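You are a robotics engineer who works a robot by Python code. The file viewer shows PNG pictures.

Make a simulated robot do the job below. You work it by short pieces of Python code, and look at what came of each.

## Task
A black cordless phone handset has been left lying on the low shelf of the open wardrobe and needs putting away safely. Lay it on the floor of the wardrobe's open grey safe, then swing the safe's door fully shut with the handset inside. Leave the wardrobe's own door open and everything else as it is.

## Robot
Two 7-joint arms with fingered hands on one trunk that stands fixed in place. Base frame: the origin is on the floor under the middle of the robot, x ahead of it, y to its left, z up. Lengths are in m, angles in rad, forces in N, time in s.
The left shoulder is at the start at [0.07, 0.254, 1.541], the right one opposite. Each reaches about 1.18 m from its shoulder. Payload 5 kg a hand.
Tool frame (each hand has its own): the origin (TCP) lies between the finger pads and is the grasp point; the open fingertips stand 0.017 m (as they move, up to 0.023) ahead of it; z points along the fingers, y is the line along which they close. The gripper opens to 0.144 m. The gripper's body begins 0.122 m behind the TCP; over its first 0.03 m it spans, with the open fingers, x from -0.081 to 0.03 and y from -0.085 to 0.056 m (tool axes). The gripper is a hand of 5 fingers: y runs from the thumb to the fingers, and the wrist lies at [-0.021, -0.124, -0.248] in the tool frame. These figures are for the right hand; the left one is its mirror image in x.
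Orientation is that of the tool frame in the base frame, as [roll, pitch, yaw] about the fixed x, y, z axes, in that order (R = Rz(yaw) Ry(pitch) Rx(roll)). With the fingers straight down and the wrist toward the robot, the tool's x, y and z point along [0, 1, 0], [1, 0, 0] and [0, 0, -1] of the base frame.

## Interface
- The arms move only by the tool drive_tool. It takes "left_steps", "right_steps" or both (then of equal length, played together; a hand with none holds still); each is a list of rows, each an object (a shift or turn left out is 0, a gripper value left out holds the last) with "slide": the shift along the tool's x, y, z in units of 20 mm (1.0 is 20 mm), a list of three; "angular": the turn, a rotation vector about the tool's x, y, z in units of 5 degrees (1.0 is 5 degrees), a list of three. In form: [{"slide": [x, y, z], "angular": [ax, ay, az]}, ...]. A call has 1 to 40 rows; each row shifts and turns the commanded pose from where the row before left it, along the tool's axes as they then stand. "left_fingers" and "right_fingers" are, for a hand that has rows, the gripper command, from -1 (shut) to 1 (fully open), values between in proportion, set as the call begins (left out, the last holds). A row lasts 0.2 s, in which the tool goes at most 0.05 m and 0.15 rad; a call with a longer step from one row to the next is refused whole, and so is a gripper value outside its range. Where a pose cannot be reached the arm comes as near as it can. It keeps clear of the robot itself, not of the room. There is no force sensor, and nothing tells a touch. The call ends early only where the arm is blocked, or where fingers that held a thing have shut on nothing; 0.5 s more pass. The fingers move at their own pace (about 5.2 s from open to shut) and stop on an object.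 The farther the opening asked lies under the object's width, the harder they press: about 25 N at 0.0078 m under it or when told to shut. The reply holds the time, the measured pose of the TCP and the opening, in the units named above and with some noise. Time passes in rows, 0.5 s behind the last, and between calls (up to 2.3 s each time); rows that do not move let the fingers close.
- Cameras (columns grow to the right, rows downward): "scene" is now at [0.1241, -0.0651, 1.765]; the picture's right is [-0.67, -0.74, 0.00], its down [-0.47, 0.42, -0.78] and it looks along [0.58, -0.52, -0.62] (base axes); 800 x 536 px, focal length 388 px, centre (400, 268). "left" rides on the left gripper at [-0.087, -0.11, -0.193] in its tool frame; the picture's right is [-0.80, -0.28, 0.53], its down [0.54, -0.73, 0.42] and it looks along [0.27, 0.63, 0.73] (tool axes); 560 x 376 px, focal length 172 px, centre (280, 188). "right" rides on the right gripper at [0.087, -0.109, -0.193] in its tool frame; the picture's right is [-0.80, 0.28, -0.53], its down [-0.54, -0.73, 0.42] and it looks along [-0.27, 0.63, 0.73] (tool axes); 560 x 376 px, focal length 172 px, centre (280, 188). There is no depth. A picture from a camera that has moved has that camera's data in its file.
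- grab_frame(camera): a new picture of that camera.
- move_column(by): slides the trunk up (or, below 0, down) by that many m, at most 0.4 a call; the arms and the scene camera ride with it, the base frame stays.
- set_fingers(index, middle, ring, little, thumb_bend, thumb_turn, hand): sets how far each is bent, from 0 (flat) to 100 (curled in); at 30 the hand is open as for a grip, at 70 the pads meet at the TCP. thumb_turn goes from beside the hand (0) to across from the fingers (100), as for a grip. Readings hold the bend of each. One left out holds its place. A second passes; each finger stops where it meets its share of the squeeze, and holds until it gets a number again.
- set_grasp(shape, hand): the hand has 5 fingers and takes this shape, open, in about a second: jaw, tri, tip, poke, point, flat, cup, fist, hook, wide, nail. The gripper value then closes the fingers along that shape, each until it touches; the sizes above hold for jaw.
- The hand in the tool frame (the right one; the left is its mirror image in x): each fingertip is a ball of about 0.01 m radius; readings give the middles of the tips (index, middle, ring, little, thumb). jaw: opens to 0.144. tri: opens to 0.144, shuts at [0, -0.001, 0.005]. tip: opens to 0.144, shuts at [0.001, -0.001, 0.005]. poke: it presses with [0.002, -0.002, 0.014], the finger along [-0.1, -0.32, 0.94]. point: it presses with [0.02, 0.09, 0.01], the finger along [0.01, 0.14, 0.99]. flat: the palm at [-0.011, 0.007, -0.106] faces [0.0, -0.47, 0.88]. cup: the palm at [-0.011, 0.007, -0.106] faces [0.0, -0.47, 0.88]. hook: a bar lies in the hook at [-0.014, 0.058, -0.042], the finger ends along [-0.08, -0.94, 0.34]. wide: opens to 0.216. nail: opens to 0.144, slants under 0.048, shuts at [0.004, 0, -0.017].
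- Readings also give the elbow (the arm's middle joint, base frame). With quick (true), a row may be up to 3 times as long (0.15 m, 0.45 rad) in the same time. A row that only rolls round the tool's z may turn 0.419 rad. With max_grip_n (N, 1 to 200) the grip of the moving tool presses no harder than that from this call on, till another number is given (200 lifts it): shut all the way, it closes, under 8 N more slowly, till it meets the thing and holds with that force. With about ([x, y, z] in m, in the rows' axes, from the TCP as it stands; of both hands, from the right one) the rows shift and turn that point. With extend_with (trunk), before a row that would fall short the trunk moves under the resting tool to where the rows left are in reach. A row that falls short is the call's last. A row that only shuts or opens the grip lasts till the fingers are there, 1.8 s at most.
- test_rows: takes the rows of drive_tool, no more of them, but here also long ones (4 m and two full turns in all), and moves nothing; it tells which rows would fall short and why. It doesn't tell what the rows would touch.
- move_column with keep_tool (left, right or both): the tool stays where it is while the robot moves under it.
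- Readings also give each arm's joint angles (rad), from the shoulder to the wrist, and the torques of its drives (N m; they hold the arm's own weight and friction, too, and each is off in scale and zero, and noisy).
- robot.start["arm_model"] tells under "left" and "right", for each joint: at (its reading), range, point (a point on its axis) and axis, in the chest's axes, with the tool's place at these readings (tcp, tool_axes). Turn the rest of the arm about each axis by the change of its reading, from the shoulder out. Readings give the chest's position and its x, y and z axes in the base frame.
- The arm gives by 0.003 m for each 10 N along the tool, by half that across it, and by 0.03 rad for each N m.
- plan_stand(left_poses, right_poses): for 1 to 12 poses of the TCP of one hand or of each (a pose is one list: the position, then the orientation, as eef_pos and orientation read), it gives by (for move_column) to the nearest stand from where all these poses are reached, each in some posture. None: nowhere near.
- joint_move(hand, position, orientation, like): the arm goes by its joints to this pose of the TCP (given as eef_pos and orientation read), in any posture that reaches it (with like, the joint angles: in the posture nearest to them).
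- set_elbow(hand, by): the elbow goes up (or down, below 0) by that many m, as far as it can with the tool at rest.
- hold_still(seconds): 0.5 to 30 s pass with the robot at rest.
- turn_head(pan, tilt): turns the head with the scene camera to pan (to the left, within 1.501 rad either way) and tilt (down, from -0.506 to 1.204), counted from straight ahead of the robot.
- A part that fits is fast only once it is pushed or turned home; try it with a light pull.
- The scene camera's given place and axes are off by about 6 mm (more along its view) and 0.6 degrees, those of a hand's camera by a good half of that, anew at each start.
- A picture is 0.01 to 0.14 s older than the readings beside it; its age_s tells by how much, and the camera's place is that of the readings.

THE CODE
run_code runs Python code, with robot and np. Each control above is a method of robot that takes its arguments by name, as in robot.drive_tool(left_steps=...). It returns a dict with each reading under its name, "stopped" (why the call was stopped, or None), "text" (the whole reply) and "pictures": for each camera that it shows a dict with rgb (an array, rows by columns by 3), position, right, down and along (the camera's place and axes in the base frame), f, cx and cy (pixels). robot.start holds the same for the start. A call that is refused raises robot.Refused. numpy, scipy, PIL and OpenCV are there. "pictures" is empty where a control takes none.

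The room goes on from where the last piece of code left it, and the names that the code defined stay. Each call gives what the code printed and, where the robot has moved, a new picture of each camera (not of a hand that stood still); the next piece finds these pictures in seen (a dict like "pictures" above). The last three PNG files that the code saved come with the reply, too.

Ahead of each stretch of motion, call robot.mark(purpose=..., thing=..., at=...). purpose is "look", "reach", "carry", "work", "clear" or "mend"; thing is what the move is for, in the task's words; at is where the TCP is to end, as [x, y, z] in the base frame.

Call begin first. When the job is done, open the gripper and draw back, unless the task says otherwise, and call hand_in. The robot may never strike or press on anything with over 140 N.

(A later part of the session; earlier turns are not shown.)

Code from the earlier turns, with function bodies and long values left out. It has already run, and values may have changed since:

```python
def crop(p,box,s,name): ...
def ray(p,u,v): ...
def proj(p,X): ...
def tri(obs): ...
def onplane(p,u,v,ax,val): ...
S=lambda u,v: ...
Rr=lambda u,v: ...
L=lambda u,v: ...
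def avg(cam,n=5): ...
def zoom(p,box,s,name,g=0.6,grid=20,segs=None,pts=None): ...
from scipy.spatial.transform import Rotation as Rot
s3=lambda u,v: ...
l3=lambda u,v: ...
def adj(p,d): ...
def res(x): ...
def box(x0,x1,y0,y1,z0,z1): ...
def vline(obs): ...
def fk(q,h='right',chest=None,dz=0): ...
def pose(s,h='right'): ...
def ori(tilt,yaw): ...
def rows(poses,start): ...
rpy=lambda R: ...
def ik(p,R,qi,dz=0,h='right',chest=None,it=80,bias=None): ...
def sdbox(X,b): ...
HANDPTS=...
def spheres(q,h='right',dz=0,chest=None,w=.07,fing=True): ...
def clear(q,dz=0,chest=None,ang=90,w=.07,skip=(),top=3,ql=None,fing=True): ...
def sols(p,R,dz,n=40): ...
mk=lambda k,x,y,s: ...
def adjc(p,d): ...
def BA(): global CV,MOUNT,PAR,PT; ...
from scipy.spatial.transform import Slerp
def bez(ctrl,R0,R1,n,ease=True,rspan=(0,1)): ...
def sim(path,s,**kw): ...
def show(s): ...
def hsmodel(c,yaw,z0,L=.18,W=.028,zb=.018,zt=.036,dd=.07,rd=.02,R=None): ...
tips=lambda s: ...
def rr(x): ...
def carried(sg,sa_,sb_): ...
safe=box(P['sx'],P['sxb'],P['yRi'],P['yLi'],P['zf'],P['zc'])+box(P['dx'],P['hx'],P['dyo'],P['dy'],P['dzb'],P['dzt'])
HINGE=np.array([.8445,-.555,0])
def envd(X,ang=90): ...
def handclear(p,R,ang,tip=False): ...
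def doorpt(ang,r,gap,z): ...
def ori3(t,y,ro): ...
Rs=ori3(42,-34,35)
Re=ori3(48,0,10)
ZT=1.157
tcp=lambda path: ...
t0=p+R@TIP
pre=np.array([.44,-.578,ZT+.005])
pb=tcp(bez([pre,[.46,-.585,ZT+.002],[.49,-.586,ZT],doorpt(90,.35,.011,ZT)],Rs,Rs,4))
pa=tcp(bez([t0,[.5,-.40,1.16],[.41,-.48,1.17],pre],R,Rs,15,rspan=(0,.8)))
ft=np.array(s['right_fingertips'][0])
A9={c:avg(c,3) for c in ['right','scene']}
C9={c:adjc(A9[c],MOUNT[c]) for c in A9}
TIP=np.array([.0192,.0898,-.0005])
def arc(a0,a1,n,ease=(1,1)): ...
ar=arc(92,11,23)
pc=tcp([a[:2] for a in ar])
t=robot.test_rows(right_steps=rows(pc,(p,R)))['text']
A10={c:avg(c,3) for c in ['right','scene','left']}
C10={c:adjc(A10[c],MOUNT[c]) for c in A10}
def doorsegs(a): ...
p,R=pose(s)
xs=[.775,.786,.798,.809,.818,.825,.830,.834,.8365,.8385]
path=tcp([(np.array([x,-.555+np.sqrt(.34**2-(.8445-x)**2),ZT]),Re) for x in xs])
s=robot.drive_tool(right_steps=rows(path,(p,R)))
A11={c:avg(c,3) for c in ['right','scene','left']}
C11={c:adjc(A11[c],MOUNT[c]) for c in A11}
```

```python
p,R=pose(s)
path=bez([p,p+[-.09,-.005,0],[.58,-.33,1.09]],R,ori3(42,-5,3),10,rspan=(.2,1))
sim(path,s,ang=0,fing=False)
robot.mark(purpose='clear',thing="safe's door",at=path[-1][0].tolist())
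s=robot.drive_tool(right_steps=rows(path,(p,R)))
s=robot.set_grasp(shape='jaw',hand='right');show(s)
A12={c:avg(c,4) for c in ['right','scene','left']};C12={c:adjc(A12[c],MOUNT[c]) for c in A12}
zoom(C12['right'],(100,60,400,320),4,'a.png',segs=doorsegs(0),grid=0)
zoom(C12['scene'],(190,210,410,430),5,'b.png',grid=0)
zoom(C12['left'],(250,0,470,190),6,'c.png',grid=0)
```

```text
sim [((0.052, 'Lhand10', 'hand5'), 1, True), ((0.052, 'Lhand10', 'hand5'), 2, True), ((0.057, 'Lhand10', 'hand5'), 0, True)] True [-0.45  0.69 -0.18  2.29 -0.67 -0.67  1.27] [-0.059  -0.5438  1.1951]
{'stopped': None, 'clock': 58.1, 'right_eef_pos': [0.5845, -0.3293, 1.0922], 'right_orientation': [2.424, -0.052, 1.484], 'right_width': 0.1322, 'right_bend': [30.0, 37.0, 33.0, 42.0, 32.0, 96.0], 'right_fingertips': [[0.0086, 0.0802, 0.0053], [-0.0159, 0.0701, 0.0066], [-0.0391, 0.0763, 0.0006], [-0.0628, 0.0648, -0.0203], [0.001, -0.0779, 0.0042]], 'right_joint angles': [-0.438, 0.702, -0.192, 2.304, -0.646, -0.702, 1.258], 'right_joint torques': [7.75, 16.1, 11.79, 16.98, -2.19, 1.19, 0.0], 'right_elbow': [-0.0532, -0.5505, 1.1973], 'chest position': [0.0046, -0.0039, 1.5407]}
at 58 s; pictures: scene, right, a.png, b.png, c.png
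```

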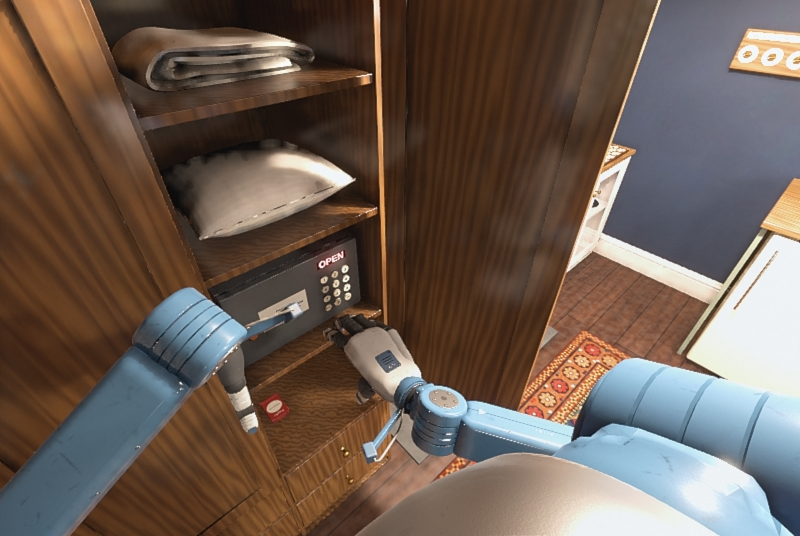

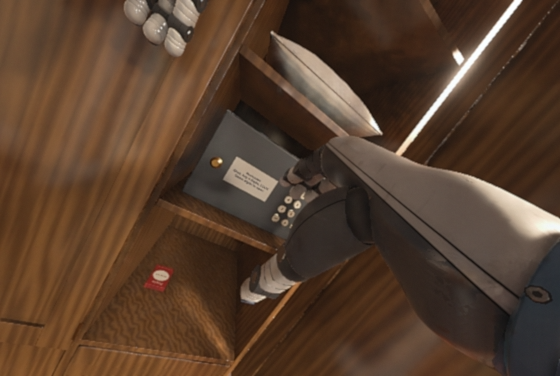

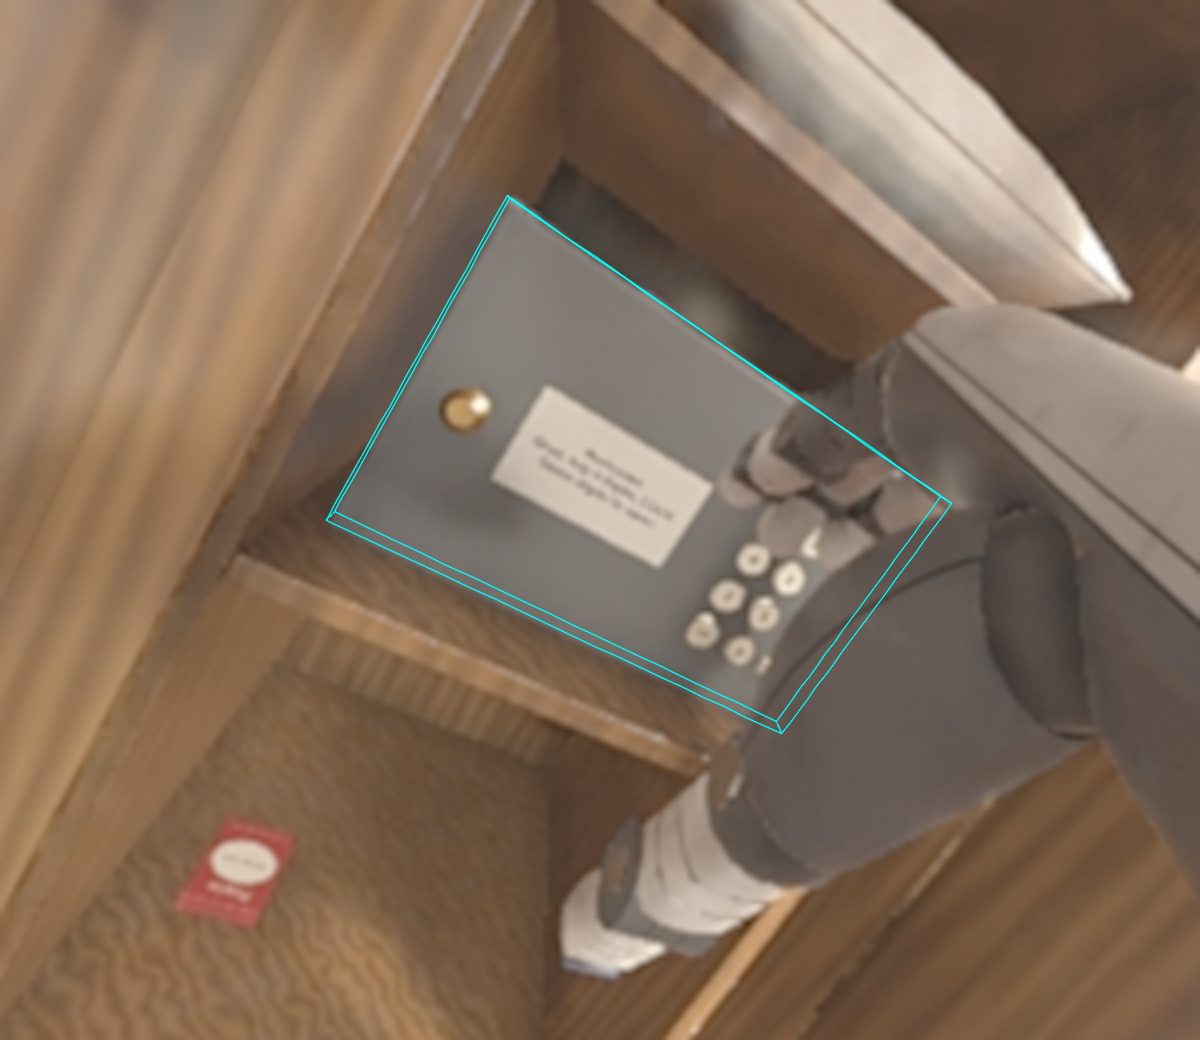

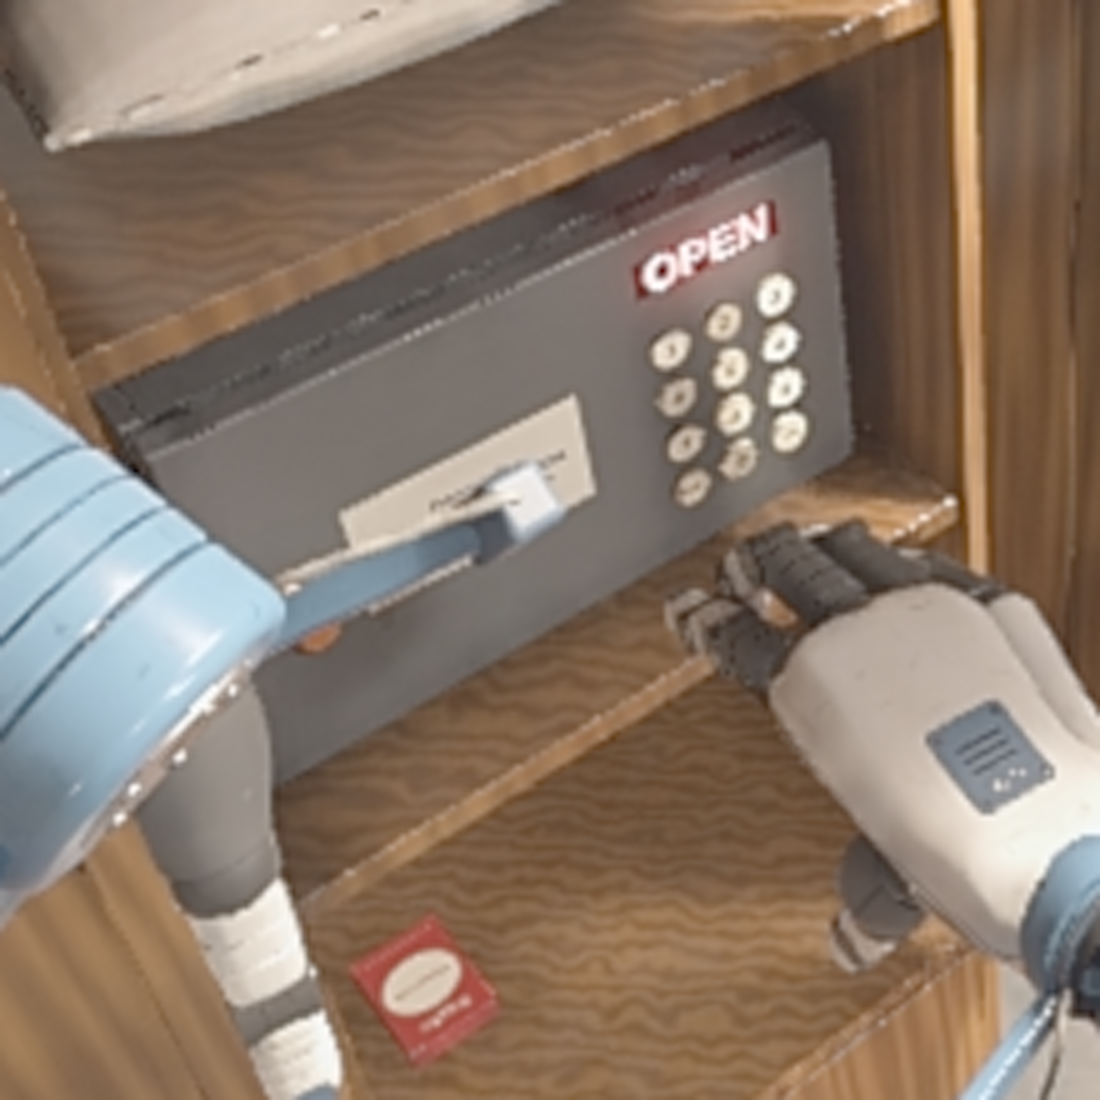

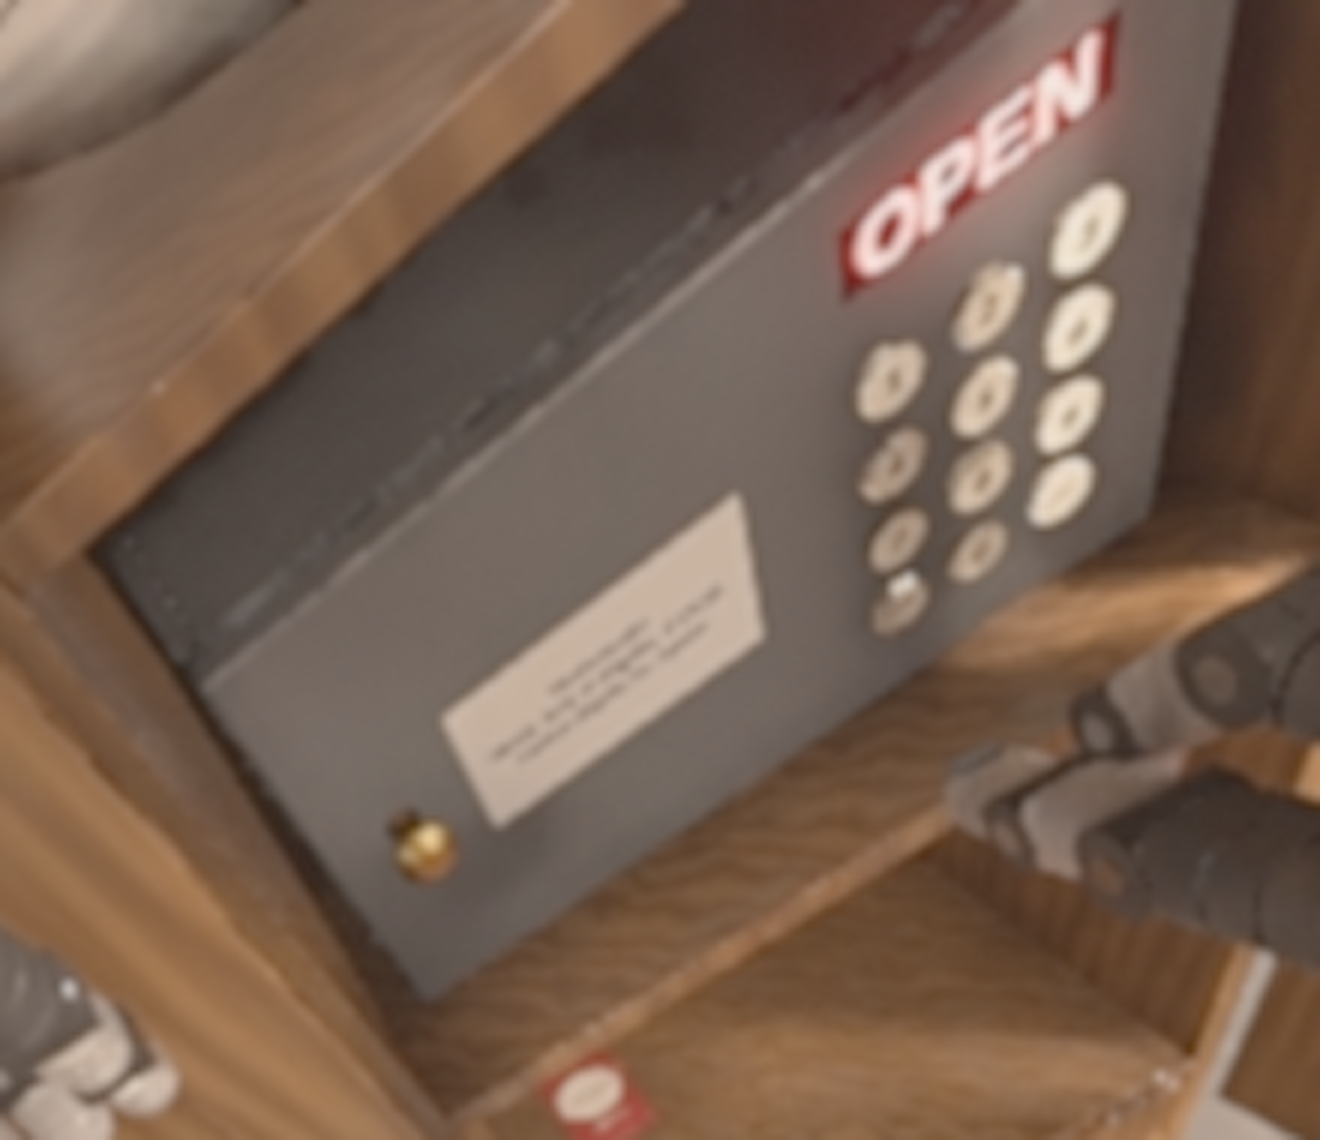

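Request:
hand_in()

```text
Handed in.
```

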